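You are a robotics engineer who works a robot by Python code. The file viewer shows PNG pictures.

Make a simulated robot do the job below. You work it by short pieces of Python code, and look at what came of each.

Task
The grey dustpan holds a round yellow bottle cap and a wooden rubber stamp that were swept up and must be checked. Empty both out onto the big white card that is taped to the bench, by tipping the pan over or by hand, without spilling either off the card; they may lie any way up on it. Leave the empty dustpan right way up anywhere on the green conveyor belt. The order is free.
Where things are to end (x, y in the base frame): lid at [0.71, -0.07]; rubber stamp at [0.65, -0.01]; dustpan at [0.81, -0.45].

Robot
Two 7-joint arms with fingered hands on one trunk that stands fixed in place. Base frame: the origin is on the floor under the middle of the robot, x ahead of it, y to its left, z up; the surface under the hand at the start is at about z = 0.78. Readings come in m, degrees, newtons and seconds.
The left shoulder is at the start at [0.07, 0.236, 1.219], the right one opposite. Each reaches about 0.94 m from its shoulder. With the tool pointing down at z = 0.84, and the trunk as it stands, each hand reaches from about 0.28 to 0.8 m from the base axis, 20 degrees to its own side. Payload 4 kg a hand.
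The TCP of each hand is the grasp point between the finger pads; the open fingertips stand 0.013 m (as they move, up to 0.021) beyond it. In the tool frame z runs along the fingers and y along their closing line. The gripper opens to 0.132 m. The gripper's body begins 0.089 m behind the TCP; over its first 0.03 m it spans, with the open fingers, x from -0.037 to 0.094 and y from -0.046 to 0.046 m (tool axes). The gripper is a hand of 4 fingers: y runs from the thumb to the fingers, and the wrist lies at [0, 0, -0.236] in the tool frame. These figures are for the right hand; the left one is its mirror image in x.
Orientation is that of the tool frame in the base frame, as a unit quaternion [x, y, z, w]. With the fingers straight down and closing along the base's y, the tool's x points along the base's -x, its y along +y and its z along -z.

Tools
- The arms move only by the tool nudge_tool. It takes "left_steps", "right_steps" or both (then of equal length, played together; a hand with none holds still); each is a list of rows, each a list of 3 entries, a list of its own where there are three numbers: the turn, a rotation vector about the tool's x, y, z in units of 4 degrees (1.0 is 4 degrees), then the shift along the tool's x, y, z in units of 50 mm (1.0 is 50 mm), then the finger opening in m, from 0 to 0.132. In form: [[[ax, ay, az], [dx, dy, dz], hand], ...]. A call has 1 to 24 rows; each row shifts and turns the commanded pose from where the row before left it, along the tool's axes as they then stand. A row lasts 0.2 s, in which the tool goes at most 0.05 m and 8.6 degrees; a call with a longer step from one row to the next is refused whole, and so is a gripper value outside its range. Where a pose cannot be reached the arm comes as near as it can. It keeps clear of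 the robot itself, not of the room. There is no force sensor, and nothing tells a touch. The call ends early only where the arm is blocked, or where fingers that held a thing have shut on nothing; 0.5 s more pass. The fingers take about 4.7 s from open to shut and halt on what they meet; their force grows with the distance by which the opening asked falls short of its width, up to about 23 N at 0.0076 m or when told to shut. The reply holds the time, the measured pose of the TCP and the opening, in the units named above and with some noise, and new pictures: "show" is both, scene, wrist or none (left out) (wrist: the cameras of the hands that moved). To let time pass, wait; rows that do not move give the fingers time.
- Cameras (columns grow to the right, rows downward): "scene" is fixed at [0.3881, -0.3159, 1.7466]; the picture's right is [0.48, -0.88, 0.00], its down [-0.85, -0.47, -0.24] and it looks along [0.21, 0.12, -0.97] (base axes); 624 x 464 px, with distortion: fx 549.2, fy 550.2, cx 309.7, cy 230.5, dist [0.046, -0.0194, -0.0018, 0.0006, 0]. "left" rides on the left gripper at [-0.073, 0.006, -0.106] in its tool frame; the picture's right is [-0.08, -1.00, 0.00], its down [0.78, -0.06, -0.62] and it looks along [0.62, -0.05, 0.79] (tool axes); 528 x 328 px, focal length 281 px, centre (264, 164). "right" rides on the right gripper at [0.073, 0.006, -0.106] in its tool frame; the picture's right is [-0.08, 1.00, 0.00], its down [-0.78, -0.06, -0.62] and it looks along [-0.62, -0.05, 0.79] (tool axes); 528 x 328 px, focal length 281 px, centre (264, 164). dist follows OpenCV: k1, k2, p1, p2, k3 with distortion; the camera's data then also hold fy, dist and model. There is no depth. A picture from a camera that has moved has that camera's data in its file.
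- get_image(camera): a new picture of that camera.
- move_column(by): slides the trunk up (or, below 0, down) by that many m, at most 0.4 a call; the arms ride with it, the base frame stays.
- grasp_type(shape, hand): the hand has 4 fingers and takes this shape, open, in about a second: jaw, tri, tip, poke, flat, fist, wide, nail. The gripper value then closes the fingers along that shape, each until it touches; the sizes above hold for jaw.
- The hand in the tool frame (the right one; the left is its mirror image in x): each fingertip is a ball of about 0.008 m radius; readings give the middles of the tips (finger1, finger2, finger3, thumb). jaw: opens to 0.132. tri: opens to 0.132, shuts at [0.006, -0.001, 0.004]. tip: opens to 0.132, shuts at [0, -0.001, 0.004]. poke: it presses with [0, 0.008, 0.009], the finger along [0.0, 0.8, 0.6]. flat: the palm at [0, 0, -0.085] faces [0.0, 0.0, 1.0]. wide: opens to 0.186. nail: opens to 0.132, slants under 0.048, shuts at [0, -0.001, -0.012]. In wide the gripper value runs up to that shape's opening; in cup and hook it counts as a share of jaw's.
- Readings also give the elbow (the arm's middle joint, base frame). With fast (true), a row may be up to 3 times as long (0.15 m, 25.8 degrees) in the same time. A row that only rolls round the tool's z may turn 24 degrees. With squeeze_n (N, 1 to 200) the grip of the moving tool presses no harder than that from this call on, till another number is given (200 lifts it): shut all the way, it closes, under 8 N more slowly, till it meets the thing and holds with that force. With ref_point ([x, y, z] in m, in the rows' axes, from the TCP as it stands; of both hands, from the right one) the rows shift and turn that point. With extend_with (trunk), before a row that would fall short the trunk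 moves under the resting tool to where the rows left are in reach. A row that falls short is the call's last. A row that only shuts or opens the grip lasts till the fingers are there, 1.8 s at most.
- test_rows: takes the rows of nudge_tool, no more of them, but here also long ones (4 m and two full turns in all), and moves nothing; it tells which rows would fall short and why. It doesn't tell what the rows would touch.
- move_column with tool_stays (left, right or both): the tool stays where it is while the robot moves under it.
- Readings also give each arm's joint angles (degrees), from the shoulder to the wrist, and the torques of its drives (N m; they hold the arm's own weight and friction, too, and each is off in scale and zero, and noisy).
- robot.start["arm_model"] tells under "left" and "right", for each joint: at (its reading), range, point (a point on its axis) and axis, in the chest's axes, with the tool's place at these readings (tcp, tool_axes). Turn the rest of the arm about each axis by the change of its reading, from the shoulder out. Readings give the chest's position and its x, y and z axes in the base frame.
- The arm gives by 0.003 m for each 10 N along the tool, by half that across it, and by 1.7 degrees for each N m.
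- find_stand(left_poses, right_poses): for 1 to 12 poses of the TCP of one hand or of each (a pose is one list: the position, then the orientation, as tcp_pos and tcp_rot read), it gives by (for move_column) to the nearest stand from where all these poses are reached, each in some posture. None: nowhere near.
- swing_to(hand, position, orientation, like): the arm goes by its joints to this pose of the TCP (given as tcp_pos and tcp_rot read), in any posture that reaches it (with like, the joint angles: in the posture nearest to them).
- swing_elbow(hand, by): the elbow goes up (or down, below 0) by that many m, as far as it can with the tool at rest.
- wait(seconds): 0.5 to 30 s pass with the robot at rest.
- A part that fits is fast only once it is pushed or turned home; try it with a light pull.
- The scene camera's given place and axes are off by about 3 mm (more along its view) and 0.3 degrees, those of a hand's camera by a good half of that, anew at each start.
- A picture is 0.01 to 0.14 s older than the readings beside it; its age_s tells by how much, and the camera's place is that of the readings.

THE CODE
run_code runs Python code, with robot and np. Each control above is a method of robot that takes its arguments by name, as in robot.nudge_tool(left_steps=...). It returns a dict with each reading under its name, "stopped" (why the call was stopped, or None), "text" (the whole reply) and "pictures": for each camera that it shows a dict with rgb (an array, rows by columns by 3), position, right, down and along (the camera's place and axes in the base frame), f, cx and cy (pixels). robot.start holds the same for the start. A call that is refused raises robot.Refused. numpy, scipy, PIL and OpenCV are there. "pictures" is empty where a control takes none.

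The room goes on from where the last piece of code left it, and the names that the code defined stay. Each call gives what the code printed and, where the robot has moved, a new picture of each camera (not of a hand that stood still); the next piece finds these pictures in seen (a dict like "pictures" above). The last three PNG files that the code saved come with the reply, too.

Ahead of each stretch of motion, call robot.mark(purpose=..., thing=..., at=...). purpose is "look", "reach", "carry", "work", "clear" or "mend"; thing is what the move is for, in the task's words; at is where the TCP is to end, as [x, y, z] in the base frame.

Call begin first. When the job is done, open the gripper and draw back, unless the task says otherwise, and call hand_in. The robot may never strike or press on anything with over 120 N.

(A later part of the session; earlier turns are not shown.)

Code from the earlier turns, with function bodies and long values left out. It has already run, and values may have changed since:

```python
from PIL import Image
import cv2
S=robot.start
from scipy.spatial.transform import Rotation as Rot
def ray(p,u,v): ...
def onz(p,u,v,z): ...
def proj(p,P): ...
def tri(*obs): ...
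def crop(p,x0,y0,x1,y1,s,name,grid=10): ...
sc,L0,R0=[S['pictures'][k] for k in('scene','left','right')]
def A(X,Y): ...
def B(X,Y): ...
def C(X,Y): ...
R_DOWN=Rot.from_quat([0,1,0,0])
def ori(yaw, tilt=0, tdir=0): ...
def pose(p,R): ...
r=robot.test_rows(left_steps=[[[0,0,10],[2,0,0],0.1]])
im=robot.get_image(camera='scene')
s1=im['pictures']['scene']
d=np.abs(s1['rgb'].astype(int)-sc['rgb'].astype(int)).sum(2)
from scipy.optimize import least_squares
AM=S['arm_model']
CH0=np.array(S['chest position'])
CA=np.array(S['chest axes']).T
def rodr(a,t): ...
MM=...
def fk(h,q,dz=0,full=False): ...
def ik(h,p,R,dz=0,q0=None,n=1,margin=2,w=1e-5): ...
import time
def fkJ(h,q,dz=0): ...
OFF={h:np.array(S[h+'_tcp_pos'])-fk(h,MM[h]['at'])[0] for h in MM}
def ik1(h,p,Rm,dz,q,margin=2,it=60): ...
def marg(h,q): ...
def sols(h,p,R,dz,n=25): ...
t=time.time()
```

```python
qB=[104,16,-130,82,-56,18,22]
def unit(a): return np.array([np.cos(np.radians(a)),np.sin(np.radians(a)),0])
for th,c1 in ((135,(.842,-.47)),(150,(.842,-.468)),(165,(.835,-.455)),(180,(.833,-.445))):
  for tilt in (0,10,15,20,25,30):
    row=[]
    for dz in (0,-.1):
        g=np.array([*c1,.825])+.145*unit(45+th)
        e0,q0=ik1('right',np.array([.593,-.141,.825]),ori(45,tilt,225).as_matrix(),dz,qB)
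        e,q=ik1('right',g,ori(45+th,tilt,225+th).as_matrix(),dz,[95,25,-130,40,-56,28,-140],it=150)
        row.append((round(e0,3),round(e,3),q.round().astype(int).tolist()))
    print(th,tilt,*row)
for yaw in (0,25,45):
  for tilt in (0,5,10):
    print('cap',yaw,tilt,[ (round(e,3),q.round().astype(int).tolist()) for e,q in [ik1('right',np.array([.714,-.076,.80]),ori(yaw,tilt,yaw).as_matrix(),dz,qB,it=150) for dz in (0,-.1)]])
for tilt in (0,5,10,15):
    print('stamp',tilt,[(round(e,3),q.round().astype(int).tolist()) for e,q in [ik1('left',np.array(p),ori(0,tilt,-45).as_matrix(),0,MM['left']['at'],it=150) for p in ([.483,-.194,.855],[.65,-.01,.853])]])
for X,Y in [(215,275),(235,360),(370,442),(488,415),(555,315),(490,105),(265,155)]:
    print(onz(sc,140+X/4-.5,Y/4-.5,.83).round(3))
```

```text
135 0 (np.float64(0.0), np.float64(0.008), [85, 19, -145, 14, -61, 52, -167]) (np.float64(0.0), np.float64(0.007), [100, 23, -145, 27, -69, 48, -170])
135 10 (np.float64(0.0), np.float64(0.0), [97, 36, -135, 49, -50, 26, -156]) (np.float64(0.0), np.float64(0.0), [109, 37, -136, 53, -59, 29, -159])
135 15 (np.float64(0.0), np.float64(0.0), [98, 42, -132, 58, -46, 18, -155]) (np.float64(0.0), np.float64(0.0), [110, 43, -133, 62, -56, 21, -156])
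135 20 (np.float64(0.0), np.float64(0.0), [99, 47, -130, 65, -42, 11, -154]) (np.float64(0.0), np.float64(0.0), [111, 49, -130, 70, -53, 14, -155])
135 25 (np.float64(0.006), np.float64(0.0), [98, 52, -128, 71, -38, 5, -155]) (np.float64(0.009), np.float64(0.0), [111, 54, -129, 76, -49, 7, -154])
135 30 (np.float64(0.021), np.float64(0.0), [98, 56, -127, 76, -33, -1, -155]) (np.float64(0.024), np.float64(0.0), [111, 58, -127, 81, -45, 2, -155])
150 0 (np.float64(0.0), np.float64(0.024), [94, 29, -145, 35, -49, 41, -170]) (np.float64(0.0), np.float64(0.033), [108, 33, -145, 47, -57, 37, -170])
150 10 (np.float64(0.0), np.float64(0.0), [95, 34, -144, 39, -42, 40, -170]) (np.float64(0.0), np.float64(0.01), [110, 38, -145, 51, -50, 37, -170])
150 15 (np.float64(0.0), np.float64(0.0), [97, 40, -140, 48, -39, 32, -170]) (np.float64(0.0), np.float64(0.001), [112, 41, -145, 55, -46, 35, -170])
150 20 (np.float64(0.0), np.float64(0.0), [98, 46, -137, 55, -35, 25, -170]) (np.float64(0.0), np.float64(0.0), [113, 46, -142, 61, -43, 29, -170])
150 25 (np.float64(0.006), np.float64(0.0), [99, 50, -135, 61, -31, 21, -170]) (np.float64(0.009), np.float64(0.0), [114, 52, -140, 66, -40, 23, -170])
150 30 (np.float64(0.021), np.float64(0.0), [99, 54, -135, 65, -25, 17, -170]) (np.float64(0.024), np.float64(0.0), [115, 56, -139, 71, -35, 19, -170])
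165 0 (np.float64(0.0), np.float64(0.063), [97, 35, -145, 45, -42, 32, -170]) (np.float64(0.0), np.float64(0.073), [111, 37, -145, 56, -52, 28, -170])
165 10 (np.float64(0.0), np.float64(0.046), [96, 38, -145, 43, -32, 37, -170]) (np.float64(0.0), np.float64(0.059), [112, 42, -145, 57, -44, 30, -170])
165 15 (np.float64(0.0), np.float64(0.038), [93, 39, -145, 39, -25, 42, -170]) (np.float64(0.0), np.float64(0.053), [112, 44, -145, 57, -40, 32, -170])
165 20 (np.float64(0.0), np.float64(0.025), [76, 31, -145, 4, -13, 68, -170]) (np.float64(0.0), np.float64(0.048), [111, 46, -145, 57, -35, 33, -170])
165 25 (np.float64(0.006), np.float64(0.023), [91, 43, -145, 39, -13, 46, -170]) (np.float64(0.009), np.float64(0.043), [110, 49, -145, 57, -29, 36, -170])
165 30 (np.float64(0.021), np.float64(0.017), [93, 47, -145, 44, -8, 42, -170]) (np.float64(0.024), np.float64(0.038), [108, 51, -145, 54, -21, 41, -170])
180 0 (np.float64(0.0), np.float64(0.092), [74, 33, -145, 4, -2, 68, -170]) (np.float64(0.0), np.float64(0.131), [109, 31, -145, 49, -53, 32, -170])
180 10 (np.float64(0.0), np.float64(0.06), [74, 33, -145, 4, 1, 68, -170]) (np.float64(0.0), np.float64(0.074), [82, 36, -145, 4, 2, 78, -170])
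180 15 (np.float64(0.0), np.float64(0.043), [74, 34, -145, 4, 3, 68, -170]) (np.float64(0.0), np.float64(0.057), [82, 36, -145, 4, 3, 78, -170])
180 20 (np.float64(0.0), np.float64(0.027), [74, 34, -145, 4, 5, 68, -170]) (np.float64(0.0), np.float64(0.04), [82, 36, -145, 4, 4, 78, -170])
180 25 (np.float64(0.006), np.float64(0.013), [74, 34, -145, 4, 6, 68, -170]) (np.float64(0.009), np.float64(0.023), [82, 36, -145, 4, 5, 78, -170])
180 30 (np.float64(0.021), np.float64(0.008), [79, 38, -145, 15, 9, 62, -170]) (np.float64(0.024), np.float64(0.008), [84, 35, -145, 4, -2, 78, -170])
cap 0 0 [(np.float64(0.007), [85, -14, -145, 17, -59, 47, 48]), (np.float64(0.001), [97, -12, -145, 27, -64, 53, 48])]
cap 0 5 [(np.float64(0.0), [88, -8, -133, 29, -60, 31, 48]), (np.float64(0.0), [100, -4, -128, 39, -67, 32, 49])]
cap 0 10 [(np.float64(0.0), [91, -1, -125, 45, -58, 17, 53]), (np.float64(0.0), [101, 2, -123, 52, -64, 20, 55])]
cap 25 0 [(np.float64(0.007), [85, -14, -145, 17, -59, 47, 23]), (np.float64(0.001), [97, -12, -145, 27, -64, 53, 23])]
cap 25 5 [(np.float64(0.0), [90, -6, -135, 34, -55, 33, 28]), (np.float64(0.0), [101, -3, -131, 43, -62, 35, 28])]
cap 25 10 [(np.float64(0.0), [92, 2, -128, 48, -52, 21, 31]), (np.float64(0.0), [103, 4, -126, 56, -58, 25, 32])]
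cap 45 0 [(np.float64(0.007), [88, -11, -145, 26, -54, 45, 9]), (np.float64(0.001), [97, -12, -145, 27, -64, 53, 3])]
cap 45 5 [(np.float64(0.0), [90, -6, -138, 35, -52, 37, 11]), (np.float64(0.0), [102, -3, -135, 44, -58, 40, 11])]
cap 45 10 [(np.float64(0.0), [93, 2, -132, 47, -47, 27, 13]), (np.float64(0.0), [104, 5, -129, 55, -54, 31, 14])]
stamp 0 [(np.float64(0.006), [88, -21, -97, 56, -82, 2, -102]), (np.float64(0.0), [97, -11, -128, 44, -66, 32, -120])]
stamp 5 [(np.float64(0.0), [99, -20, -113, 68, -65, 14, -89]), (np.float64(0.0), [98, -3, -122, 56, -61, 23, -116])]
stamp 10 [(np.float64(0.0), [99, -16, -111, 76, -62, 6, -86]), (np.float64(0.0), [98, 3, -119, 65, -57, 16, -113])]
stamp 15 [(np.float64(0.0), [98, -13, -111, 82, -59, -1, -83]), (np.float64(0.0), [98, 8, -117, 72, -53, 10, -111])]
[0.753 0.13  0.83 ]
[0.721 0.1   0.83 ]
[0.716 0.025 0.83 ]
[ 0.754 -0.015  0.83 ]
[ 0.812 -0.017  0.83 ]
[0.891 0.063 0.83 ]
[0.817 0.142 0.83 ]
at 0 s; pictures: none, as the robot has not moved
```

```python
from scipy.spatial.transform import Slerp
from scipy.special import comb
LAST=dict(S)
CMD={h:(np.array(S[h+'_tcp_pos']),Rot.from_quat(S[h+'_tcp_rot'])) for h in('left','right')}
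def bez(P,n=400):
    P=np.array(P,float);k=len(P)-1;t=np.linspace(0,1,n)[:,None]
    return sum(comb(k,i)*t**i*(1-t)**(k-i)*P[i] for i in range(k+1))
def ease(n):
    t=np.arange(1,n+1)/n;return 0.25*t+0.75*(3*t*t-2*t**3)
def path(h,ctrl,R1,n,rspan=(0,1),start=None):
    p0,R0=start or CMD[h];C=bez([p0,*ctrl]);s=np.r_[0,np.cumsum(np.linalg.norm(np.diff(C,axis=0),axis=1))]
    s/=max(s[-1],1e-9);out=[];sl=Slerp([0,1],Rot.concatenate([R0,R1]))
    for e in ease(n):
        out.append((np.array([np.interp(e,s,C[:,i]) for i in range(3)]),sl(float(np.clip((e-rspan[0])/(rspan[1]-rspan[0]),0,1)))))
    return out
def rows(h,poses,grip):
    p,R=CMD[h];out=[];g=np.broadcast_to(grip,len(poses))
    for (p1,R1),gi in zip(poses,g):
        out.append([(np.degrees((R.inv()*R1).as_rotvec())/4).round(5).tolist(),(R.inv().apply(p1-p)/.05).round(5).tolist(),float(gi)]);p,R=p1,R1
    return out
def report(h,r):
    print('stopped',r['stopped'],'t',r['clock']);
    for k in('tcp_pos','grip_width','fingertips','joint angles','joint torques','elbow'): print(h,k,r[h+'_'+k])
    print('pos err',(np.array(r[h+'_tcp_pos'])-CMD[h][0]).round(4),'rot err',np.degrees((Rot.from_quat(r[h+'_tcp_rot'])*CMD[h][1].inv()).as_rotvec()).round(2))
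def test(h,poses,grip):
    r=robot.test_rows(**{h+'_steps':rows(h,poses,grip)});print(r['text']);return r['text'].startswith('every row')
def go(h,poses,grip,**kw):
    global LAST
    r=robot.nudge_tool(**{h+'_steps':rows(h,poses,grip)},**kw);LAST=r
    CMD[h]=poses[-1];report(h,r)
    if r['stopped']: print(r['text']);CMD[h]=(np.array(r[h+'_tcp_pos']),Rot.from_quat(r[h+'_tcp_rot']))
    return r
RL=ori(0,7,-55)
knob=np.array([.4835,-.194,.849])
P=path('left',[[.49,-.17,1.04],knob-RL.apply([0,0,.075])],RL,11)
if test('left',P+[(knob,RL)],.07):
    robot.mark(purpose='reach',thing='rubber stamp',at=[.4835,-.194,.853])
    r=go('left',P,.07)
```

```text
every row is in reach
left fingertips at the last pose, as now bent (base frame): [[0.507, -0.12, 0.84], [0.484, -0.12, 0.838], [0.462, -0.12, 0.836], [0.484, -0.269, 0.854]]
stopped None t 2.8
left tcp_pos [0.4783, -0.1853, 0.9245]
left grip_width 0.071
left fingertips [[-0.0234, 0.0431, 0.0057], [0.0002, 0.0424, 0.005], [0.0239, 0.0419, 0.0057], [0.0003, -0.0449, 0.0038]]
left joint angles [109.6, -15.5, -110.7, 78.9, -62.3, 18.5, -82.4]
left joint torques [20.05, 4.84, 6.55, -4.65, 0.41, 0.0, -0.11]
left elbow [0.3814, 0.1126, 1.3186]
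pos err [0.     0.0012 0.0011] rot err [0.34 0.   0.01]
at 3 s; pictures: scene, left
```

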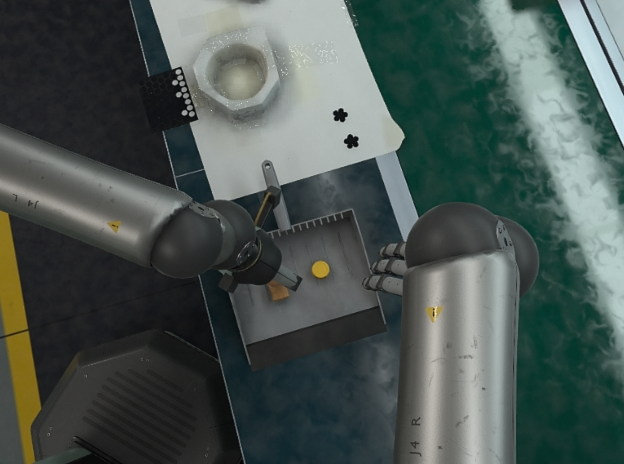

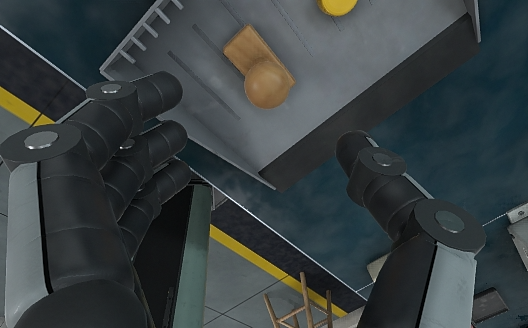

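```python
L1=robot.get_image(camera='left')['pictures']['left']
print({a:b for a,b in L1.items() if a!='rgb'})
crop(L1,200,0,490,200,4,'a.png')
print(proj(L1,knob))
```

```text
{'position': array([ 0.5431, -0.1696,  1.0332]), 'right': array([ 0.0741, -0.9921,  0.1013]), 'down': array([-0.8265, -0.0042,  0.5629]), 'along': array([-0.558 , -0.1255, -0.8203]), 'f': 281.4, 'cx': 264.0, 'cy': 164.0, 'age_s': 0.036}
[265.69877571  82.43453237]
at 3 s; pictures: a.png
```

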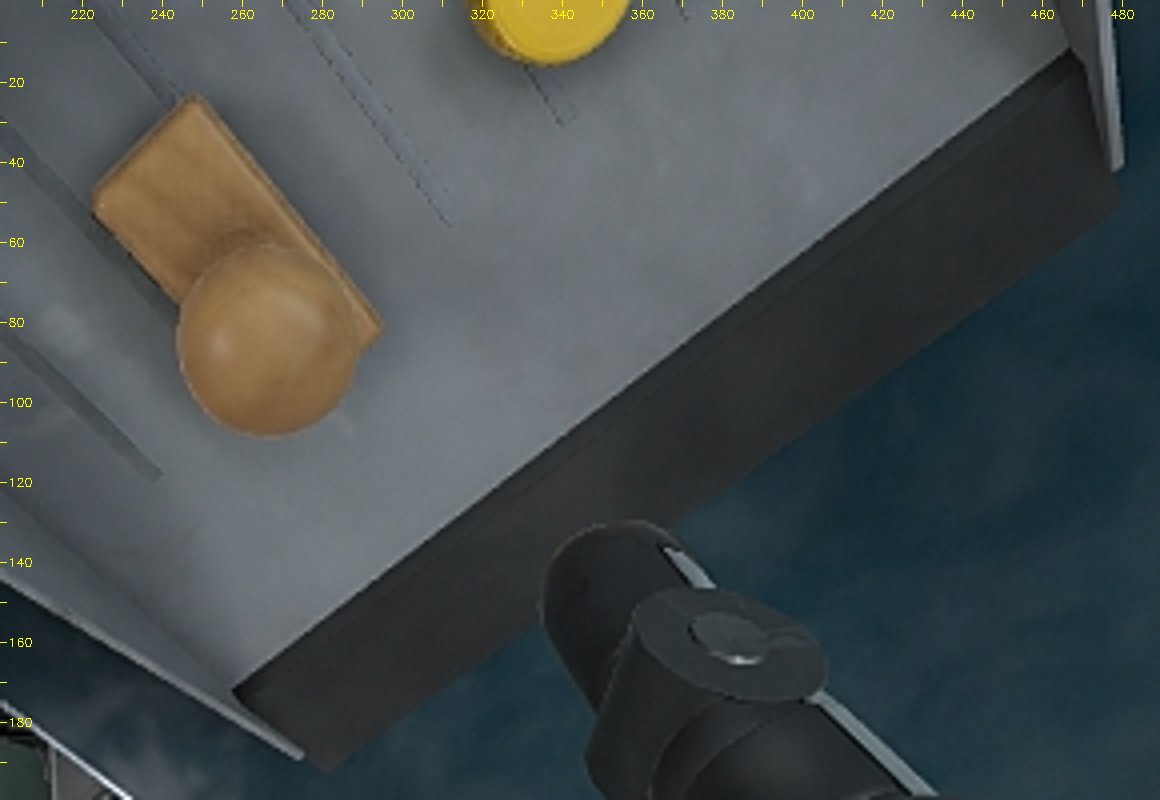

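```python
def D(X,Y): return (L1,200+X/4-.5,Y/4-.5)
print('knob',tri(D(269,340),B(538,496)),tri(D(269,340),A(372,657)),tri(D(269,340),B(538,496),A(372,657)))
print('rubL',tri(D(232,690),B(370,731)),tri(D(232,690),A(232,1001)))
print('rubR',tri(D(1071,47),B(1104,292)),tri(D(1071,47),C(118,75)))
print('lipL',tri(D(327,773),B(418,801)),'lipR',tri(D(1120,205),B(1137,395)))
print('knob dia',183/4/281.4*((knob-L1['position'])@L1['along']))
def tool_on_x(p,u,v,x,r,h):
    o,d=ray(p,u,v);R=Rot.from_quat(r[h+'_tcp_rot']).inv();o=R.apply(o-r[h+'_tcp_pos']);d=R.apply(d);return (o+d*(x-o[0])/d[0]).round(4)
for n,u,v,x in [('thumb dip',382,159,-.011),('thumb pip',448,220,-.012),('f dip',110,88,-.034),('f pip',40,139,-.035),('f2 dip',125,144,-.011)]:
    print(n,tool_on_x(L1,u,v,x,LAST,'left'))
for n,u,v,x in [('thumb dip',436,162,-.011),('thumb pip',442,218,-.012),('f dip',59,89,-.034),('f pip',34,142,-.035)]:
    print('open',n,tool_on_x(L0,u,v,x,S,'left'))
for u,v in [(181,67),(197,119),(155,131),(139,79)]: print(onz(sc,u,v,.80).round(3))
```

```text
knob (array([ 0.4801, -0.1957,  0.8427]), [0.0, 0.0]) (array([ 0.4859, -0.1943,  0.8587]), [0.001, 0.001]) (array([ 0.4847, -0.1932,  0.8519]), [0.0019, 0.0024, 0.0026])
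rubL (array([ 0.3611, -0.2017,  0.782 ]), [0.0004, 0.0004]) (array([ 0.368 , -0.2016,  0.7904]), [0.0011, 0.0011])
rubR (array([ 0.5298, -0.3696,  0.7824]), [0.0, 0.0]) (array([ 0.5294, -0.3725,  0.7787]), [0.0002, 0.0002])
lipL (array([ 0.3253, -0.2334,  0.7745]), [0.0002, 0.0002]) lipR (array([ 0.4976, -0.4087,  0.7714]), [0.0003, 0.0003])
knob dia 0.030470452718550107
thumb dip [-0.011  -0.0447 -0.0188]
thumb pip [-0.012  -0.0541 -0.0493]
f dip [-0.034   0.0497 -0.0227]
f pip [-0.035   0.0517 -0.053 ]
f2 dip [-0.011   0.0515 -0.0194]
open thumb dip [-0.011  -0.0694 -0.0172]
open thumb pip [-0.012  -0.0554 -0.0486]
open f dip [-0.034   0.0672 -0.023 ]
open f pip [-0.035   0.0556 -0.0533]
[0.756 0.166 0.8  ]
[0.68  0.084 0.8  ]
[0.622 0.139 0.8  ]
[0.696 0.222 0.8  ]
at 3 s; pictures: none, as the robot has not moved
```

```python
knob=onz(*D(269,340),.847);print(knob)
gS=knob-RL.apply([0,-.001,.002])
robot.mark(purpose='reach',thing='rubber stamp',at=gS.round(4).tolist())
P=path('left',[gS],RL,5)
r=go('left',P+[P[-1]],[.048]*5+[0],squeeze_n=9)
```

```text
[ 0.481478   -0.19510492  0.847     ]
stopped None t 7.6
left tcp_pos [0.4804, -0.1918, 0.8504]
left grip_width 0.0162
left fingertips [[-0.0231, 0.0045, 0.0037], [0.0003, 0.0237, 0.0054], [0.0233, 0.0052, 0.0037], [-0.0005, -0.0209, 0.0034]]
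left joint angles [101.7, -18.7, -116.6, 74.2, -57.8, 13.9, -83.7]
left joint torques [21.37, 3.78, 7.09, -4.16, 0.31, 0.01, -0.03]
left elbow [0.3849, 0.0961, 1.2703]
pos err [-0.0009  0.0021  0.0015] rot err [ 0.34 -0.11  0.02]
at 8 s; pictures: scene, left
```

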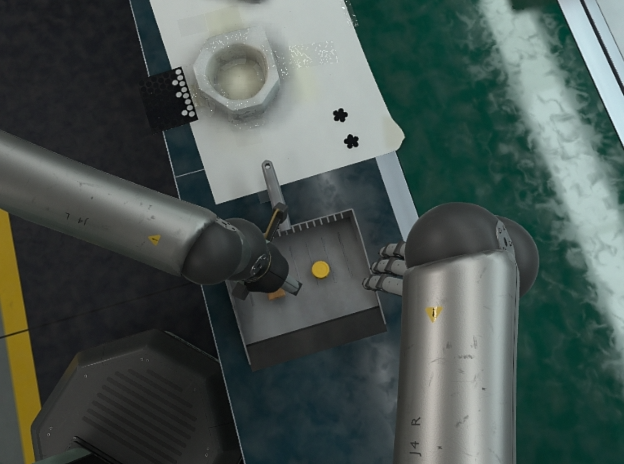

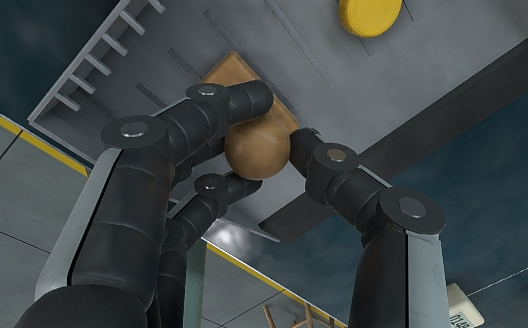

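```python
L2=seen['left']; held=LAST
putS=np.array([.645,-.005,.846])
P=path('left',[[.481,-.190,.995],[.645,-.005,.995],putS+[0,0,.016]],RL,15)
if test('left',P+[(putS,RL)],0):
    robot.mark(purpose='carry',thing='rubber stamp',at=putS.tolist())
    r=go('left',P,0)
crop(L2,290,0,420,70,8,'a.png')
```

```text
every row is in reach
left fingertips at the last pose, as now bent (base frame): [[0.669, -0.001, 0.845], [0.646, 0.018, 0.84], [0.623, 0.0, 0.841], [0.646, -0.026, 0.846]]
stopped None t 11.1
left tcp_pos [0.6452, -0.0054, 0.8633]
left grip_width 0.0043
left fingertips [[-0.0229, -0.0011, 0.0042], [0.0002, 0.0148, 0.0052], [0.0231, 0.0, 0.0039], [0.0001, -0.0109, 0.0015]]
left joint angles [102.5, -0.1, -126.1, 64.5, -54.1, 24.4, -109.5]
left joint torques [25.44, 2.65, 6.35, -4.4, 0.47, -0.08, -0.01]
left elbow [0.4134, 0.2094, 1.2762]
pos err [ 0.0002 -0.0004  0.0013] rot err [0.34 0.   0.01]
at 11 s; pictures: scene, left, a.png
```

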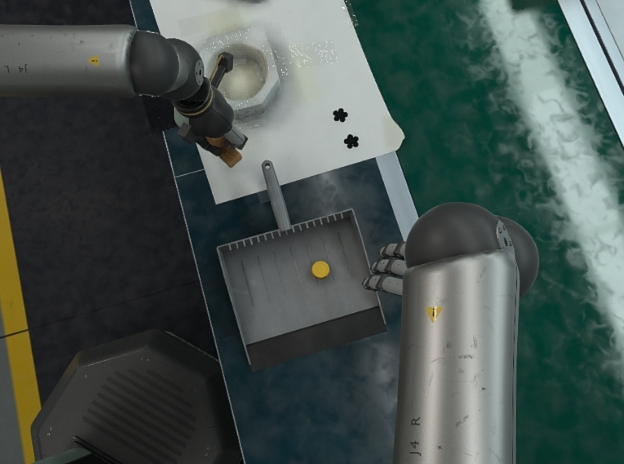

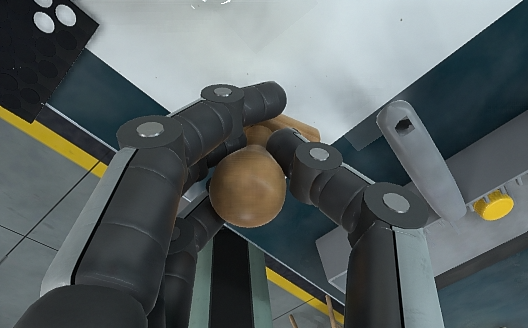

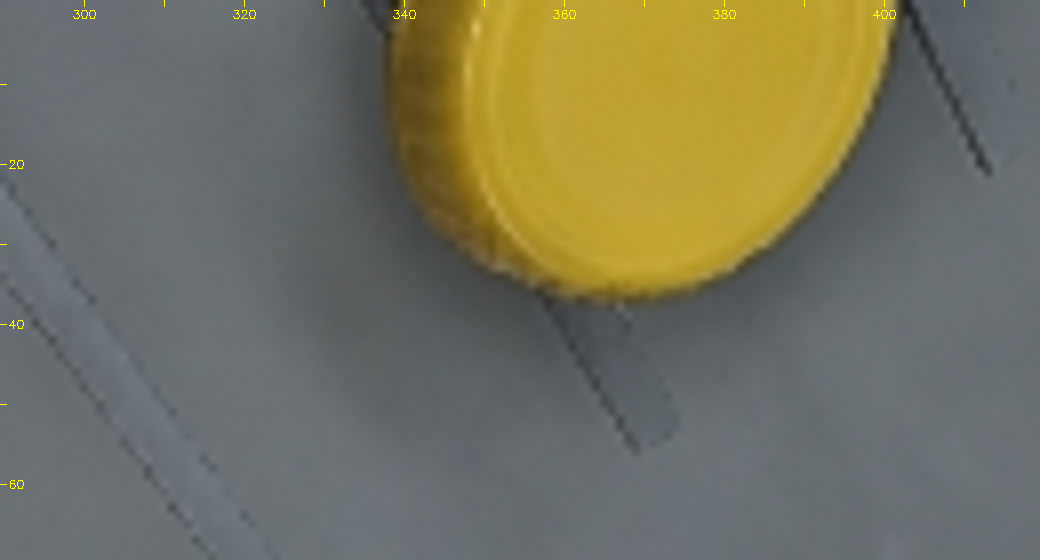

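```python
L3=robot.get_image(camera='left')['pictures']['left']; s3=seen['scene']; h3=LAST
crop(L3,190,70,350,240,6,'a.png')
crop(L2,180,40,340,200,6,'b.png')
crop(s3,190,110,280,190,10,'c.png')
```

```text
at 11 s; pictures: a.png, b.png, c.png
```

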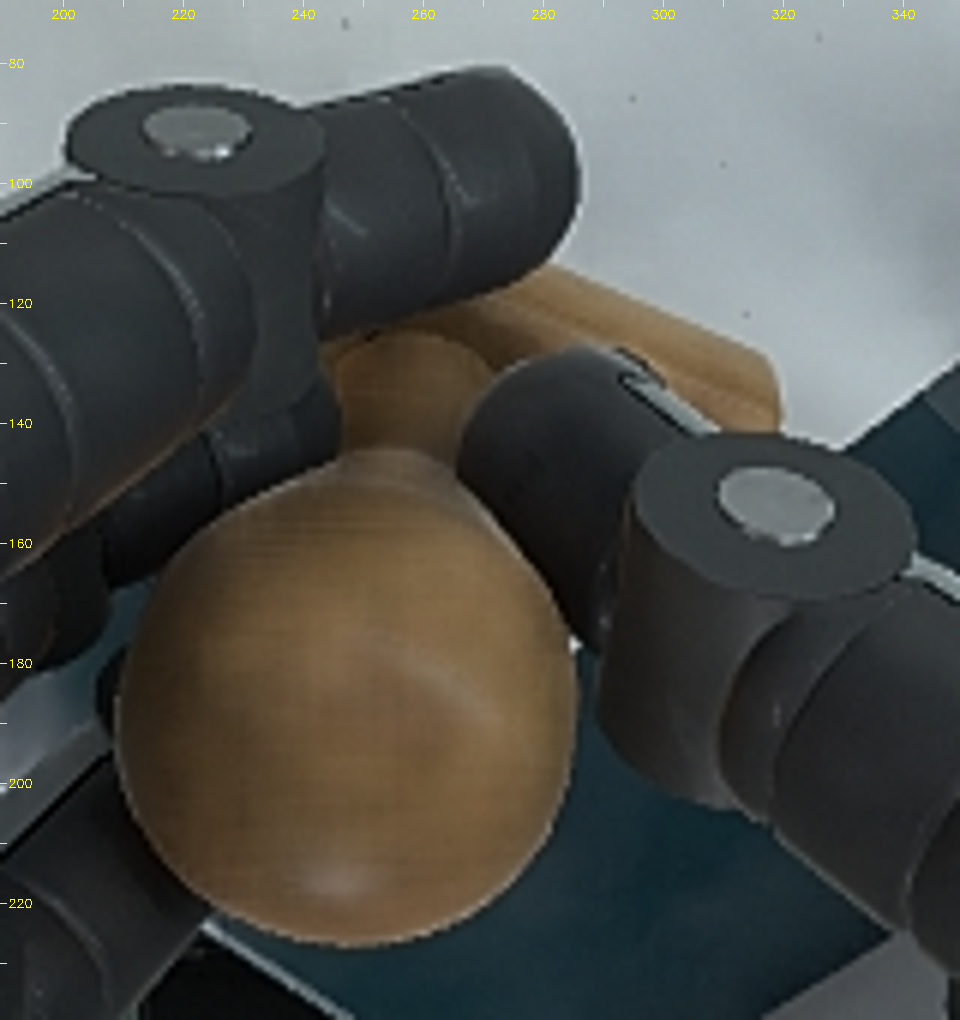

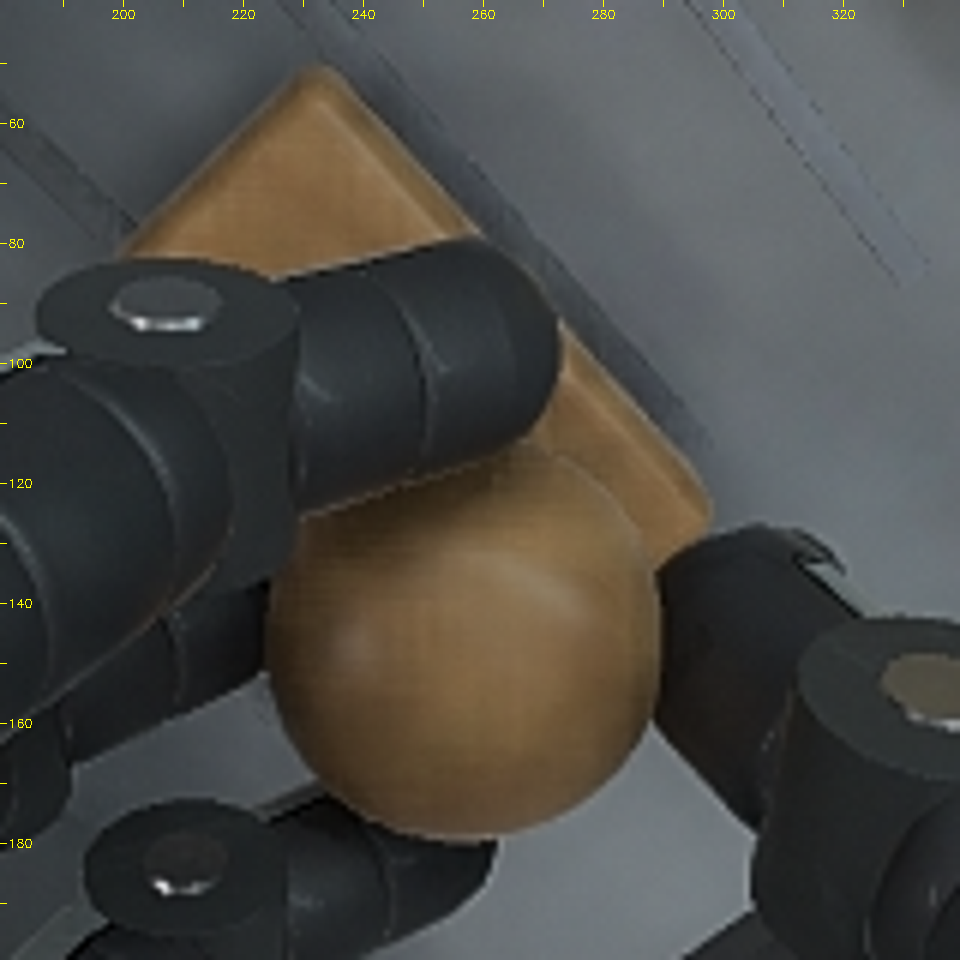

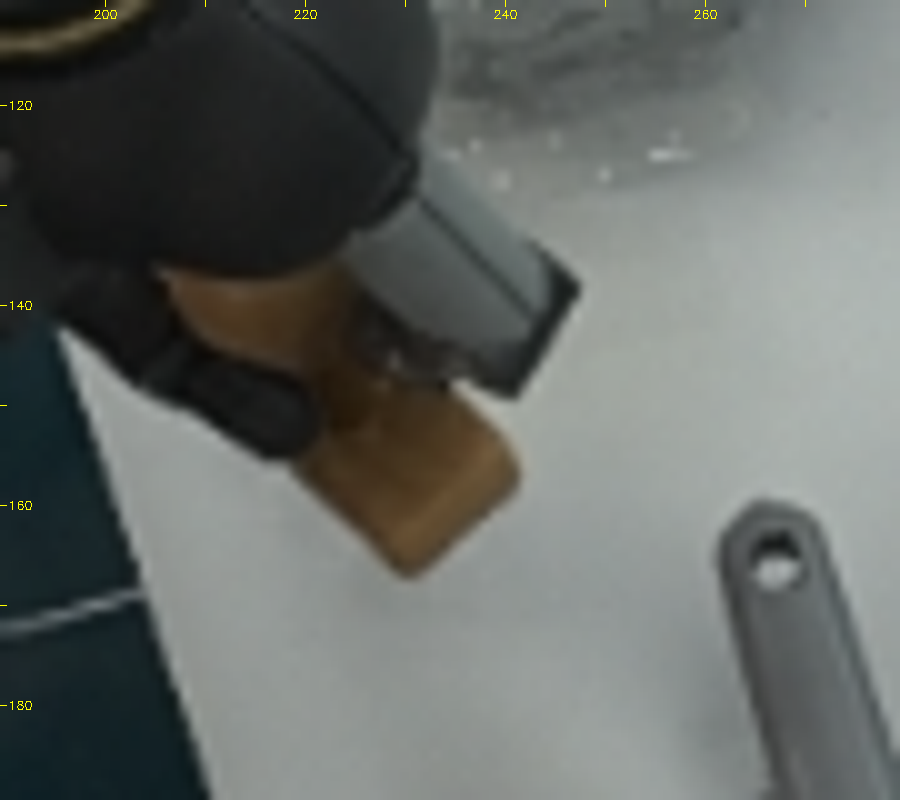

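```python
def E(X,Y): return (L3,190+X/6-.5,70+Y/6-.5)
def F(X,Y): return (L2,180+X/6-.5,40+Y/6-.5)
def G(X,Y): return (s3,190+X/10-.5,110+Y/10-.5)
def ball(obs,dpx,dia):
    o,d=ray(*obs);z=dia*281.4/dpx*np.sqrt(1+(dpx/2/281.4)**2);return o+d*z/(d@obs[0]['along'])
def intool(P,r,h='left'): return Rot.from_quat(r[h+'_tcp_rot']).inv().apply(P-np.array(r[h+'_tcp_pos'])).round(4)
for dia in(.029,.030,.031):
    k1=ball(D(269,340),183/4,dia);k2=ball(F(464,642),394/6,dia);k3=ball(E(347,715),462/6,dia)
    print(dia,k1.round(4),k2.round(4),k3.round(4),intool(k2,held),intool(k3,h3))
print('corner before',tri(F(318,88),D(193,108)),tri(F(705,522),D(376,328)))
print('corner now',tri(E(775,415),G(500,455)))
for z in(.83,.835,.84): print(onz(*E(418,410),z).round(4))
crop(L3,310,80,528,290,5,'a.png')
```

```text
0.029 [ 0.4852 -0.1936  0.8581] [ 0.4833 -0.1877  0.8529] [0.6425 0.0033 0.89  ] [-0.0031  0.0038 -0.0026] [ 0.0008  0.0062 -0.0275]
0.03 [ 0.4832 -0.1944  0.8521] [ 0.4811 -0.1882  0.8492] [0.6402 0.0031 0.8871] [-0.0006  0.0037  0.0009] [ 0.0033  0.0062 -0.0248]
0.031 [ 0.4812 -0.1952  0.846 ] [ 0.4789 -0.1886  0.8454] [0.6378 0.0028 0.8842] [0.0018 0.0037 0.0045] [ 0.0059  0.0062 -0.0221]
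corner before (array([ 0.5152, -0.1793,  0.8295]), [0.0029, 0.0029]) (array([ 0.4712, -0.2198,  0.8071]), [0.0027, 0.0027])
corner now (array([ 0.6425, -0.0361,  0.8494]), [0.0005, 0.0005])
[ 0.6314 -0.0072  0.83  ]
[ 0.6342 -0.0066  0.835 ]
[ 0.6369 -0.006   0.84  ]
at 11 s; pictures: a.png
```

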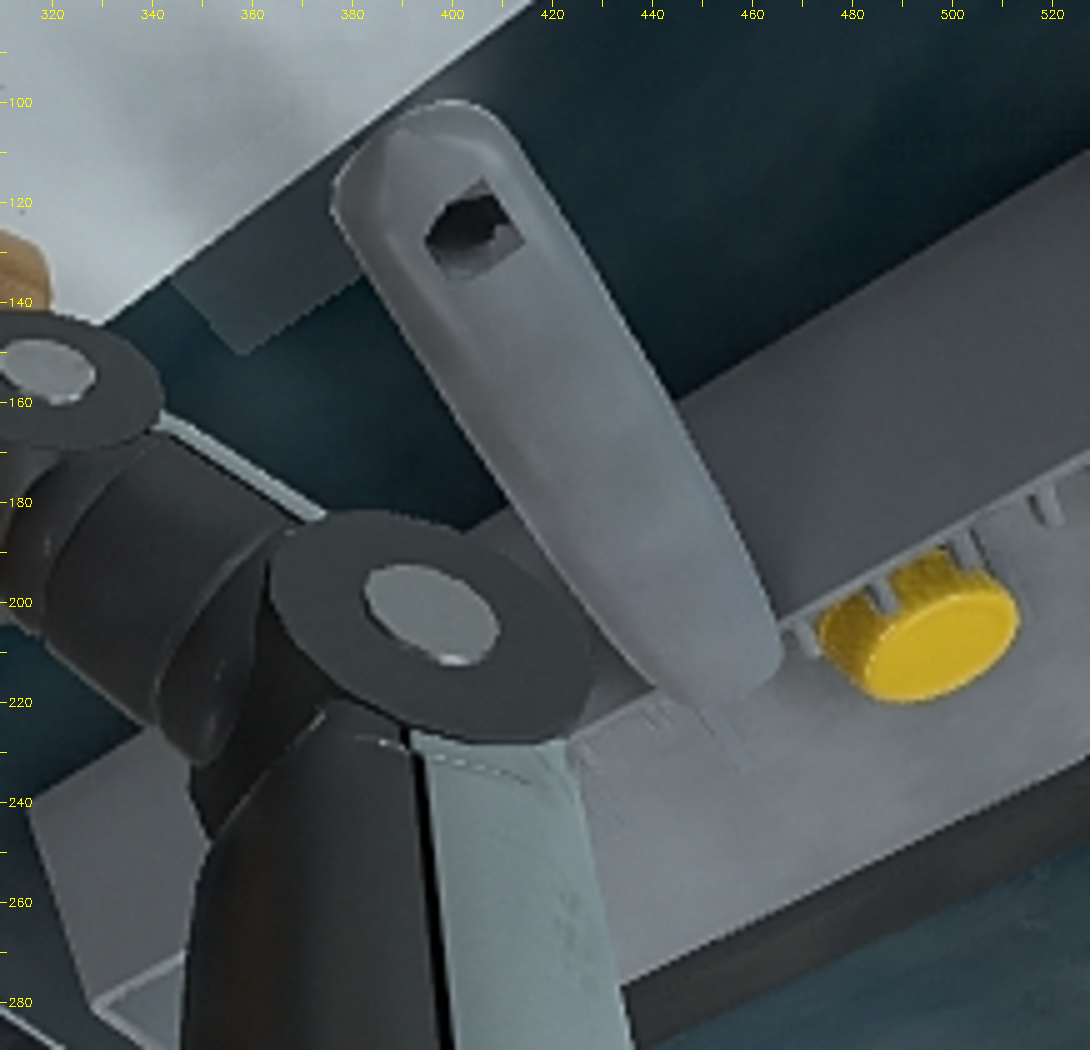

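```python
def H(X,Y): return (L3,310+X/5-.5,80+Y/5-.5)
print('hole',tri(H(475,230),C(1280,540)),tri(H(475,230),A(337,101)))
print('cap',tri(H(939,638),C(634,67)),tri(H(939,638),B(742,248)),tri(H(939,638),A(603,621)))
print('backL top',tri(H(92,1005),B(111,440)),tri(H(92,1005),(L1,102,70)),'bottom',tri(H(28,800),B(90,376)))
print('root',tri(H(745,692),C(1045,202)),tri(B(530,155),C(1045,202)))
putS=np.array([.645,-.004,.821]);RL2=ori(0,1.5,160)
P=path('left',[putS],RL2,6,rspan=(0,.8))
if test('left',P,0):
    robot.mark(purpose='carry',thing='rubber stamp',at=putS.tolist())
    r=go('left',P,0)
```

```text
hole (array([ 0.645 , -0.0893,  0.8372]), [0.0002, 0.0002]) (array([ 0.65  , -0.0847,  0.845 ]), [0.0019, 0.0019])
cap (array([ 0.5351, -0.2544,  0.7916]), [0.0009, 0.0009]) (array([ 0.5364, -0.2528,  0.7925]), [0.0007, 0.0007]) (array([ 0.5416, -0.25  ,  0.7959]), [0.0022, 0.0022])
backL top (array([ 0.4807, -0.0801,  0.8268]), [0.0009, 0.0009]) (array([ 0.4795, -0.0821,  0.8255]), [0.0005, 0.0005]) bottom (array([ 0.481 , -0.0801,  0.7788]), [0.0011, 0.0011])
root (array([ 0.5608, -0.1726,  0.8285]), [0.0004, 0.0004]) (array([ 0.5616, -0.1701,  0.8248]), [0.0006, 0.0006])
every row is in reach
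left fingertips at the last pose, as now bent (base frame): [[0.668, -0.004, 0.819], [0.645, 0.012, 0.818], [0.622, -0.003, 0.819], [0.645, -0.015, 0.82]]
stopped None t 13.3
left tcp_pos [0.6441, -0.0049, 0.8222]
left grip_width 0.0024
left fingertips [[-0.023, -0.0022, 0.0048], [-0.0006, 0.014, 0.005], [0.0231, 0.0, 0.0039], [0.0001, -0.0109, 0.0015]]
left joint angles [94.4, -11.4, -131.1, 43.3, -62.5, 33.4, -119.1]
left joint torques [25.93, 1.79, 3.75, -4.82, 0.14, -0.06, -0.02]
left elbow [0.4072, 0.142, 1.2226]
pos err [-0.0009 -0.0009  0.0012] rot err [-0.17  0.2  -0.11]
at 13 s; pictures: scene, left
```

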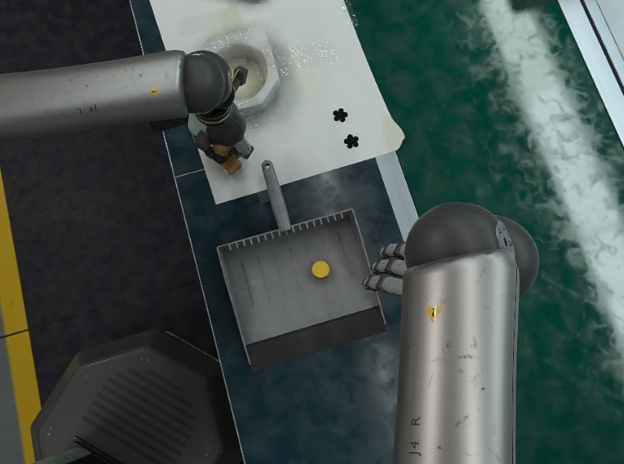

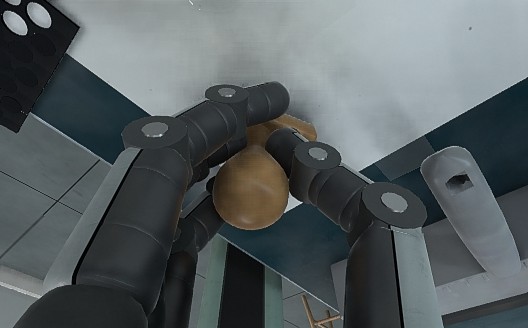

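```python
L4=seen['left']
endL=[.55,.21,1.02]
P=[CMD['left']]+path('left',[[.645,-.004,.96],[.645,-.004,1.02],endL],ori(0,5,0),13,rspan=(.3,1))
for p,_ in P[:7]: print(p.round(3))
if test('left',P,.058):
    robot.mark(purpose='clear',thing='rubber stamp',at=endL)
    r=go('left',P,.058)
```

```text
[ 0.645 -0.004  0.821]
[ 0.645 -0.004  0.833]
[ 0.645 -0.004  0.853]
[ 0.645 -0.003  0.88 ]
[ 0.643 -0.     0.913]
[0.64  0.008 0.948]
[0.631 0.029 0.979]
every row is in reach
left fingertips at the last pose, as now bent (base frame): [[0.574, 0.209, 1.019], [0.551, 0.225, 1.016], [0.528, 0.211, 1.015], [0.551, 0.2, 1.019]]
stopped None t 18.6
left tcp_pos [0.5501, 0.2108, 1.0222]
left grip_width 0.0582
left fingertips [[-0.0232, 0.0368, 0.0042], [0.0004, 0.0369, 0.0051], [0.0229, 0.0357, 0.0052], [0.0001, -0.0389, 0.0038]]
left joint angles [126.6, 35.2, -121.7, 103.9, -72.0, 21.8, -115.1]
left joint torques [20.21, -2.66, 7.76, -4.75, 0.13, -0.01, -0.01]
left elbow [0.3226, 0.4153, 1.3849]
pos err [0.0001 0.0008 0.0022] rot err [0.11 0.19 0.  ]
at 19 s; pictures: scene, left
```

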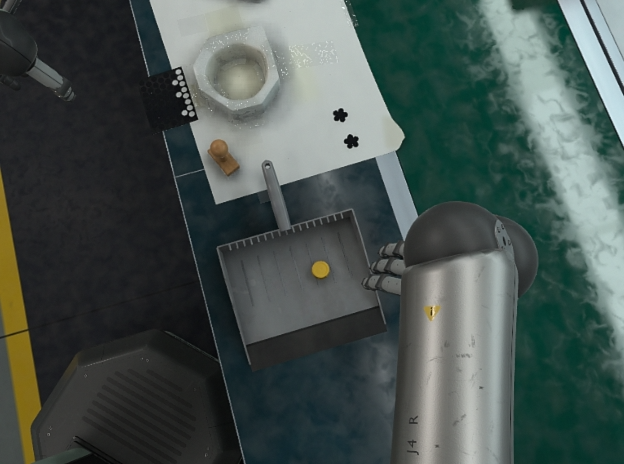

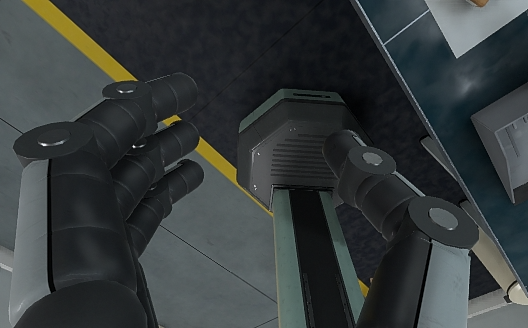

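```python
s4=seen['scene'];L5=seen['left']
OBS={
'cap':[A(603,621),B(742,248),C(634,67),H(939,638)],
'backLt':[A(86,513),B(111,440),H(92,1005)],
'backRt':[A(763,320),C(585,577)],
'backLb':[H(28,800),B(90,376)],
'lipL':[A(262,1135),B(418,801),D(327,773)],
'lipR':[A(936,930),B(1137,395),D(1120,205)],
'rubL':[A(232,1001),B(370,731),D(232,690)],
'rubR':[A(893,804),B(1104,292),C(118,75),D(1071,47)],
'wtL':[A(250,1098),B(408,790),D(301,757)],
'wtR':[A(928,894),B(1134,374),D(1118,168)],
'root':[A(428,424),B(530,155),C(1045,202),H(745,692)],
'hole':[A(337,97),C(1280,540),H(475,230),(L4,459,184)],
'card':[A(78,298),(L0,278,21),(L5,456,57)],
'tape':[A(301,294),H(243,356),(L4,391,181)],
'speck':[A(442,67),(L3,401,19),(L4,470,28)],
}
def camid(p):
    return 0 if 'dist' in p else (2 if any(p is q for q in RIGHTS) else 1)
RIGHTS=[R0]
def corr(p,x=None):
    x=XC if x is None else x
    c=x[6*camid(p):6*camid(p)+6];M=np.array([p['right'],p['down'],p['along']]).T
    M2=M@Rot.from_rotvec(c[3:]).as_matrix();q=dict(p);q.update(position=p['position']+M@c[:3],right=M2[:,0],down=M2[:,1],along=M2[:,2]);return q
def bundle():
    global XC,PT
    names=list(OBS);X0=np.r_[np.zeros(18),np.concatenate([tri(*OBS[n])[0] for n in names])]
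    sig=np.r_[.003,.003,.006,[np.radians(.3)]*3,[.0017]*3,[np.radians(.17)]*3,[.0017]*3,[np.radians(.17)]*3]
    def f(x):
        r=[x[:18]/sig]
        for i,n in enumerate(names):
            for p,u,v in OBS[n]: r.append((proj(corr(p,x),x[18+3*i:21+3*i])-[u,v])/(.5 if 'dist' in p else .9))
        return np.concatenate(r)
    o=least_squares(f,X0,loss='soft_l1',x_scale=.003);XC=o.x[:18];PT=dict(zip(names,o.x[18:].reshape(-1,3)))
    print(XC.reshape(3,6).round(4),np.sqrt((o.fun**2).mean()))
    for n in names: print(n,PT[n].round(4))
bundle()
s4c=corr(s4)
print('stamp knob',onz(s4c,219,149,.845))
bowl=np.array([onz(s4c,140+X/4-.5,Y/4-.5,.83) for X,Y in [(215,275),(235,360),(370,442),(488,415),(555,315),(490,105),(265,155)]]);print(bowl.round(3))
# cap silhouette fit
def ymask(p):
    hsv=cv2.cvtColor(p['rgb'],cv2.COLOR_RGB2HSV);m=((hsv[...,0]>19)&(hsv[...,0]<32)&(hsv[...,1]>120)).astype('uint8')
    c=proj(p,PT['cap']);cs,_=cv2.findContours(m,cv2.RETR_EXTERNAL,cv2.CHAIN_APPROX_NONE)
    k=min([k for k in cs if len(k)>20],key=lambda k:np.linalg.norm(k[:,0].mean(0)-c))[:,0].astype(float);return k[k[:,1]>1]
def capfit(views,x0):
    cs=[(corr(p),ymask(p)) for p in views];an=np.linspace(0,2*np.pi,48,endpoint=False)
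    def f(x):
        r=[]
        for p,k in cs:
            pts=np.array([proj(p,[x[0]+x[4]*np.cos(a),x[1]+x[4]*np.sin(a),z]) for a in an for z in x[2:4]],'float32');hl=cv2.convexHull(pts)
            r+=[cv2.pointPolygonTest(hl,(float(u),float(v)),True)-.5 for u,v in k[::2]]
        return np.array(r)
    o=least_squares(f,x0,diff_step=2e-4,x_scale=.001,loss='soft_l1');print(o.x.round(4),o.fun.std());return o.x
capx=capfit([sc,L0,R0,L1,L2],[.536,-.253,.781,.792,.0155])
```

```text
[[-0.001   0.0012  0.0036 -0.0066 -0.0014  0.0055]
 [ 0.001   0.0013 -0.0014  0.     -0.0009  0.0029]
 [ 0.0012  0.0017 -0.0015 -0.0012  0.0036  0.0012]] 0.5985175265496281
cap [ 0.5356 -0.2524  0.7959]
backLt [ 0.4793 -0.0818  0.8277]
backRt [ 0.6488 -0.2534  0.8301]
backLb [ 0.4806 -0.0812  0.7807]
lipL [ 0.3277 -0.2329  0.7799]
lipR [ 0.4981 -0.4031  0.7804]
rubL [ 0.3613 -0.2022  0.7844]
rubR [ 0.529  -0.3703  0.7851]
wtL [ 0.3366 -0.2238  0.784 ]
wtR [ 0.5065 -0.3946  0.7846]
root [ 0.5615 -0.1704  0.8322]
hole [ 0.6453 -0.0871  0.842 ]
card [ 0.5518 -0.0269  0.7796]
tape [ 0.5916 -0.0982  0.7819]
speck [ 0.6921 -0.1003  0.7815]
stamp knob [ 0.62915175 -0.00123779  0.845     ]
[[ 0.746  0.125  0.83 ]
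 [ 0.714  0.095  0.83 ]
 [ 0.709  0.021  0.83 ]
 [ 0.745 -0.019  0.83 ]
 [ 0.803 -0.021  0.83 ]
 [ 0.881  0.057  0.83 ]
 [ 0.809  0.136  0.83 ]]
[ 0.5357 -0.2527  0.7842  0.7976  0.0149] 0.6959522443690809
at 19 s; pictures: none, as the robot has not moved
```

```python
RC=ori(30)
qa=np.array(LAST['right_joint angles'])
for z,qb in ((.95,[120,37,-130,97,-60,15,25]),(.95,[135,37,-140,97,-60,15,25])):
    e,q=ik1('right',np.array([.5357,-.2527,z]),RC.as_matrix(),0,qb);print(e,q.round())
    for t in np.linspace(0,1,11):
        p,R,J,Pj=fkJ('right',qa+(q-qa)*t);print(round(t,1),p.round(2),R[:,2].round(2),'elbow',Pj[3].round(2))
# is there a way by rows?
print(test('right',path('right',[[.5357,-.2527,.80]],RC,8),.06))
print(test('right',path('right',[[.71,-.07,.80]],ori(30,6,30),12),.06))
```

```text
9.732562590460437e-05 [ 122.   38. -129.  104.  -67.   20.   31.]
0.0 [ 0.53 -0.41  1.05] [ 0.  0. -1.] elbow [ 0.24 -0.46  1.42]
0.1 [ 0.49 -0.5   1.06] [ 0.08  0.04 -1.  ] elbow [ 0.17 -0.51  1.41]
0.2 [ 0.45 -0.55  1.04] [ 0.14  0.14 -0.98] elbow [ 0.11 -0.55  1.37]
0.3 [ 0.42 -0.55  0.98] [ 0.17  0.27 -0.95] elbow [ 0.08 -0.57  1.32]
0.4 [ 0.43 -0.5   0.93] [ 0.18  0.42 -0.89] elbow [ 0.08 -0.58  1.25]
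0.5 [ 0.45 -0.42  0.9 ] [ 0.14  0.54 -0.83] elbow [ 0.11 -0.58  1.2 ]
0.6 [ 0.47 -0.34  0.88] [ 0.05  0.6  -0.8 ] elbow [ 0.17 -0.57  1.18]
0.7 [ 0.49 -0.26  0.89] [-0.04  0.58 -0.81] elbow [ 0.23 -0.54  1.18]
0.8 [ 0.5  -0.22  0.9 ] [-0.1   0.47 -0.88] elbow [ 0.28 -0.51  1.22]
0.9 [ 0.51 -0.21  0.91] [-0.09  0.26 -0.96] elbow [ 0.32 -0.47  1.28]
1.0 [ 0.54 -0.25  0.95] [-0. -0. -1.] elbow [ 0.32 -0.43  1.36]
3.105221159289984e-06 [ 127.   35. -136.  105.  -60.   23.   33.]
0.0 [ 0.53 -0.41  1.05] [ 0.  0. -1.] elbow [ 0.24 -0.46  1.42]
0.1 [ 0.49 -0.51  1.06] [ 0.08  0.05 -1.  ] elbow [ 0.17 -0.51  1.41]
0.2 [ 0.45 -0.55  1.03] [ 0.15  0.16 -0.98] elbow [ 0.11 -0.55  1.37]
0.3 [ 0.43 -0.54  0.98] [ 0.19  0.31 -0.93] elbow [ 0.08 -0.57  1.31]
0.4 [ 0.43 -0.49  0.92] [ 0.19  0.46 -0.87] elbow [ 0.08 -0.58  1.25]
0.5 [ 0.46 -0.4   0.89] [ 0.14  0.59 -0.8 ] elbow [ 0.12 -0.58  1.2 ]
0.6 [ 0.48 -0.31  0.88] [ 0.04  0.64 -0.76] elbow [ 0.18 -0.56  1.17]
0.7 [ 0.49 -0.23  0.89] [-0.06  0.61 -0.79] elbow [ 0.24 -0.54  1.19]
0.8 [ 0.5  -0.19  0.9 ] [-0.12  0.49 -0.86] elbow [ 0.29 -0.5   1.23]
0.9 [ 0.51 -0.2   0.91] [-0.1   0.27 -0.96] elbow [ 0.32 -0.46  1.3 ]
1.0 [ 0.54 -0.25  0.95] [ 0.  0. -1.] elbow [ 0.32 -0.42  1.38]
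right hand would fall short: row 7, 8 (row 7: joint 1, 2 at its end (1 is at the shoulder); short by 0.013 m and 1.0 degrees; another posture of the arm reaches the last pose; with extend_with the robot looks for a place from which the rows are in reach)
right fingertips at the last pose, as now bent (base frame): [[0.477, -0.199, 0.796], [0.497, -0.187, 0.796], [0.517, -0.176, 0.796], [0.572, -0.316, 0.798]]
False
right hand would fall short: row 6, 7, 8, 9, 10, 11, 12 (row 6: joint 1, 2 at its end (1 is at the shoulder); short by 0.026 m and 2.0 degrees; another posture of the arm reaches the last pose; with extend_with the robot looks for a place from which the rows are in reach)
right fingertips at the last pose, as now bent (base frame): [[0.652, -0.016, 0.794], [0.672, -0.004, 0.797], [0.692, 0.007, 0.799], [0.746, -0.133, 0.798]]
False
at 19 s; pictures: scene
```

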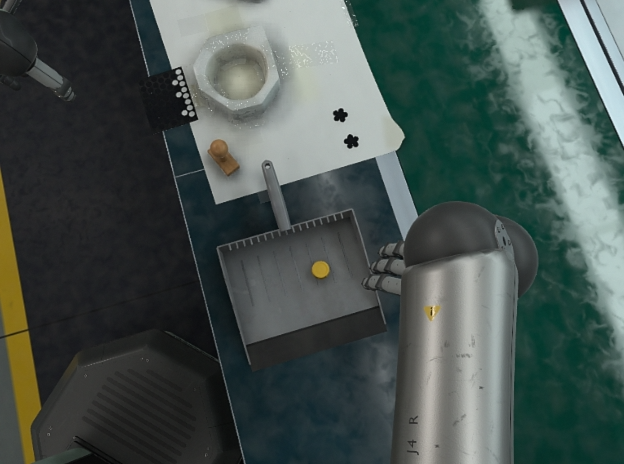

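```python
cap=np.array([.5357,-.2527,.7975])
pz=np.array([cap[0],cap[1],1.0])
e,q=ik1('right',pz,RC.as_matrix(),0,[120,39,-124,100,-72,18,30]);print(e,q.round())
for t in np.linspace(0,1,11):
    p,R,J,Pj=fkJ('right',qa+(q-qa)*t);print(p.round(2),min((p+R@np.array(v))[2] for v in([0,-.085,.013],[.04,.082,.013],[-.04,.082,.013])).round(3))
robot.mark(purpose='reach',thing='yellow bottle cap',at=cap.tolist())
try:
    r=robot.swing_to(hand='right',position=pz.tolist(),orientation=RC.as_quat().tolist(),like=q.round(1).tolist());LAST=r
    CMD['right']=(pz,RC);report('right',r)
except robot.Refused as ex: print('refused',ex)
```

```text
2.4091941427373205e-05 [ 124.   40. -122.  102.  -75.   23.   28.]
[ 0.53 -0.41  1.05] 1.038
[ 0.49 -0.5   1.07] 1.051
[ 0.45 -0.55  1.05] 1.019
[ 0.42 -0.55  1.  ] 0.961
[ 0.43 -0.5   0.95] 0.903
[ 0.45 -0.43  0.92] 0.864
[ 0.47 -0.35  0.91] 0.852
[ 0.49 -0.28  0.92] 0.861
[ 0.5  -0.23  0.94] 0.885
[ 0.52 -0.22  0.96] 0.924
[ 0.54 -0.25  1.  ] 0.987
stopped None t 25.7
right tcp_pos [0.5346, -0.252, 1.0005]
right grip_width 0.1321
right fingertips [[0.0227, 0.0736, 0.0059], [0.0004, 0.0747, 0.0049], [-0.0226, 0.0737, 0.0049], [0.0002, -0.0746, 0.0038]]
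right joint angles [124.1, 39.8, -122.4, 102.6, -75.3, 22.7, 28.4]
right joint torques [18.03, -4.46, 8.53, -3.59, -0.05, 0.02, -0.02]
right elbow [0.3147, -0.4382, 1.3644]
pos err [-0.0011  0.0007  0.0005] rot err [0.   0.   0.02]
at 26 s; pictures: scene, right
```

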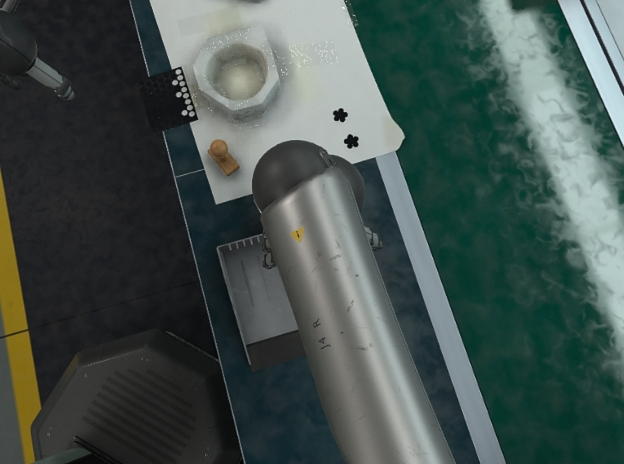

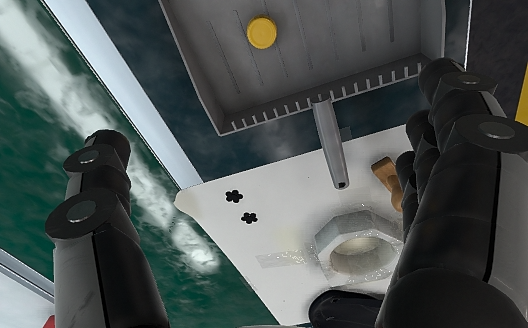

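```python
R1=robot.get_image(camera='right')['pictures']['right'];RIGHTS.append(R1);s5=seen['scene']
R1c=corr(R1)
for n in('cap','backRt','root','hole','tape','speck'): print(n,proj(R1c,PT[n]).round(1))
capx=capfit([sc,L0,R0,L1,L2,R1],capx)
crop(R1,200,0,420,200,5,'a.png');crop(R1,290,140,440,310,6,'b.png')
print([proj(R1c,b).round() for b in bowl])
```

```text
cap [263.4  33.3]
backRt [220.6 134.5]
root [322.4 101.2]
hole [342.8 185. ]
tape [349.6 125. ]
speck [308.9 176. ]
[ 0.5359 -0.2532  0.7843  0.7963  0.0153] 0.8435483885105757
[array([409., 259.]), array([409., 244.]), array([375., 230.]), array([340., 236.]), array([319., 255.]), array([331., 287.]), array([389., 278.])]
at 26 s; pictures: a.png, b.png
```

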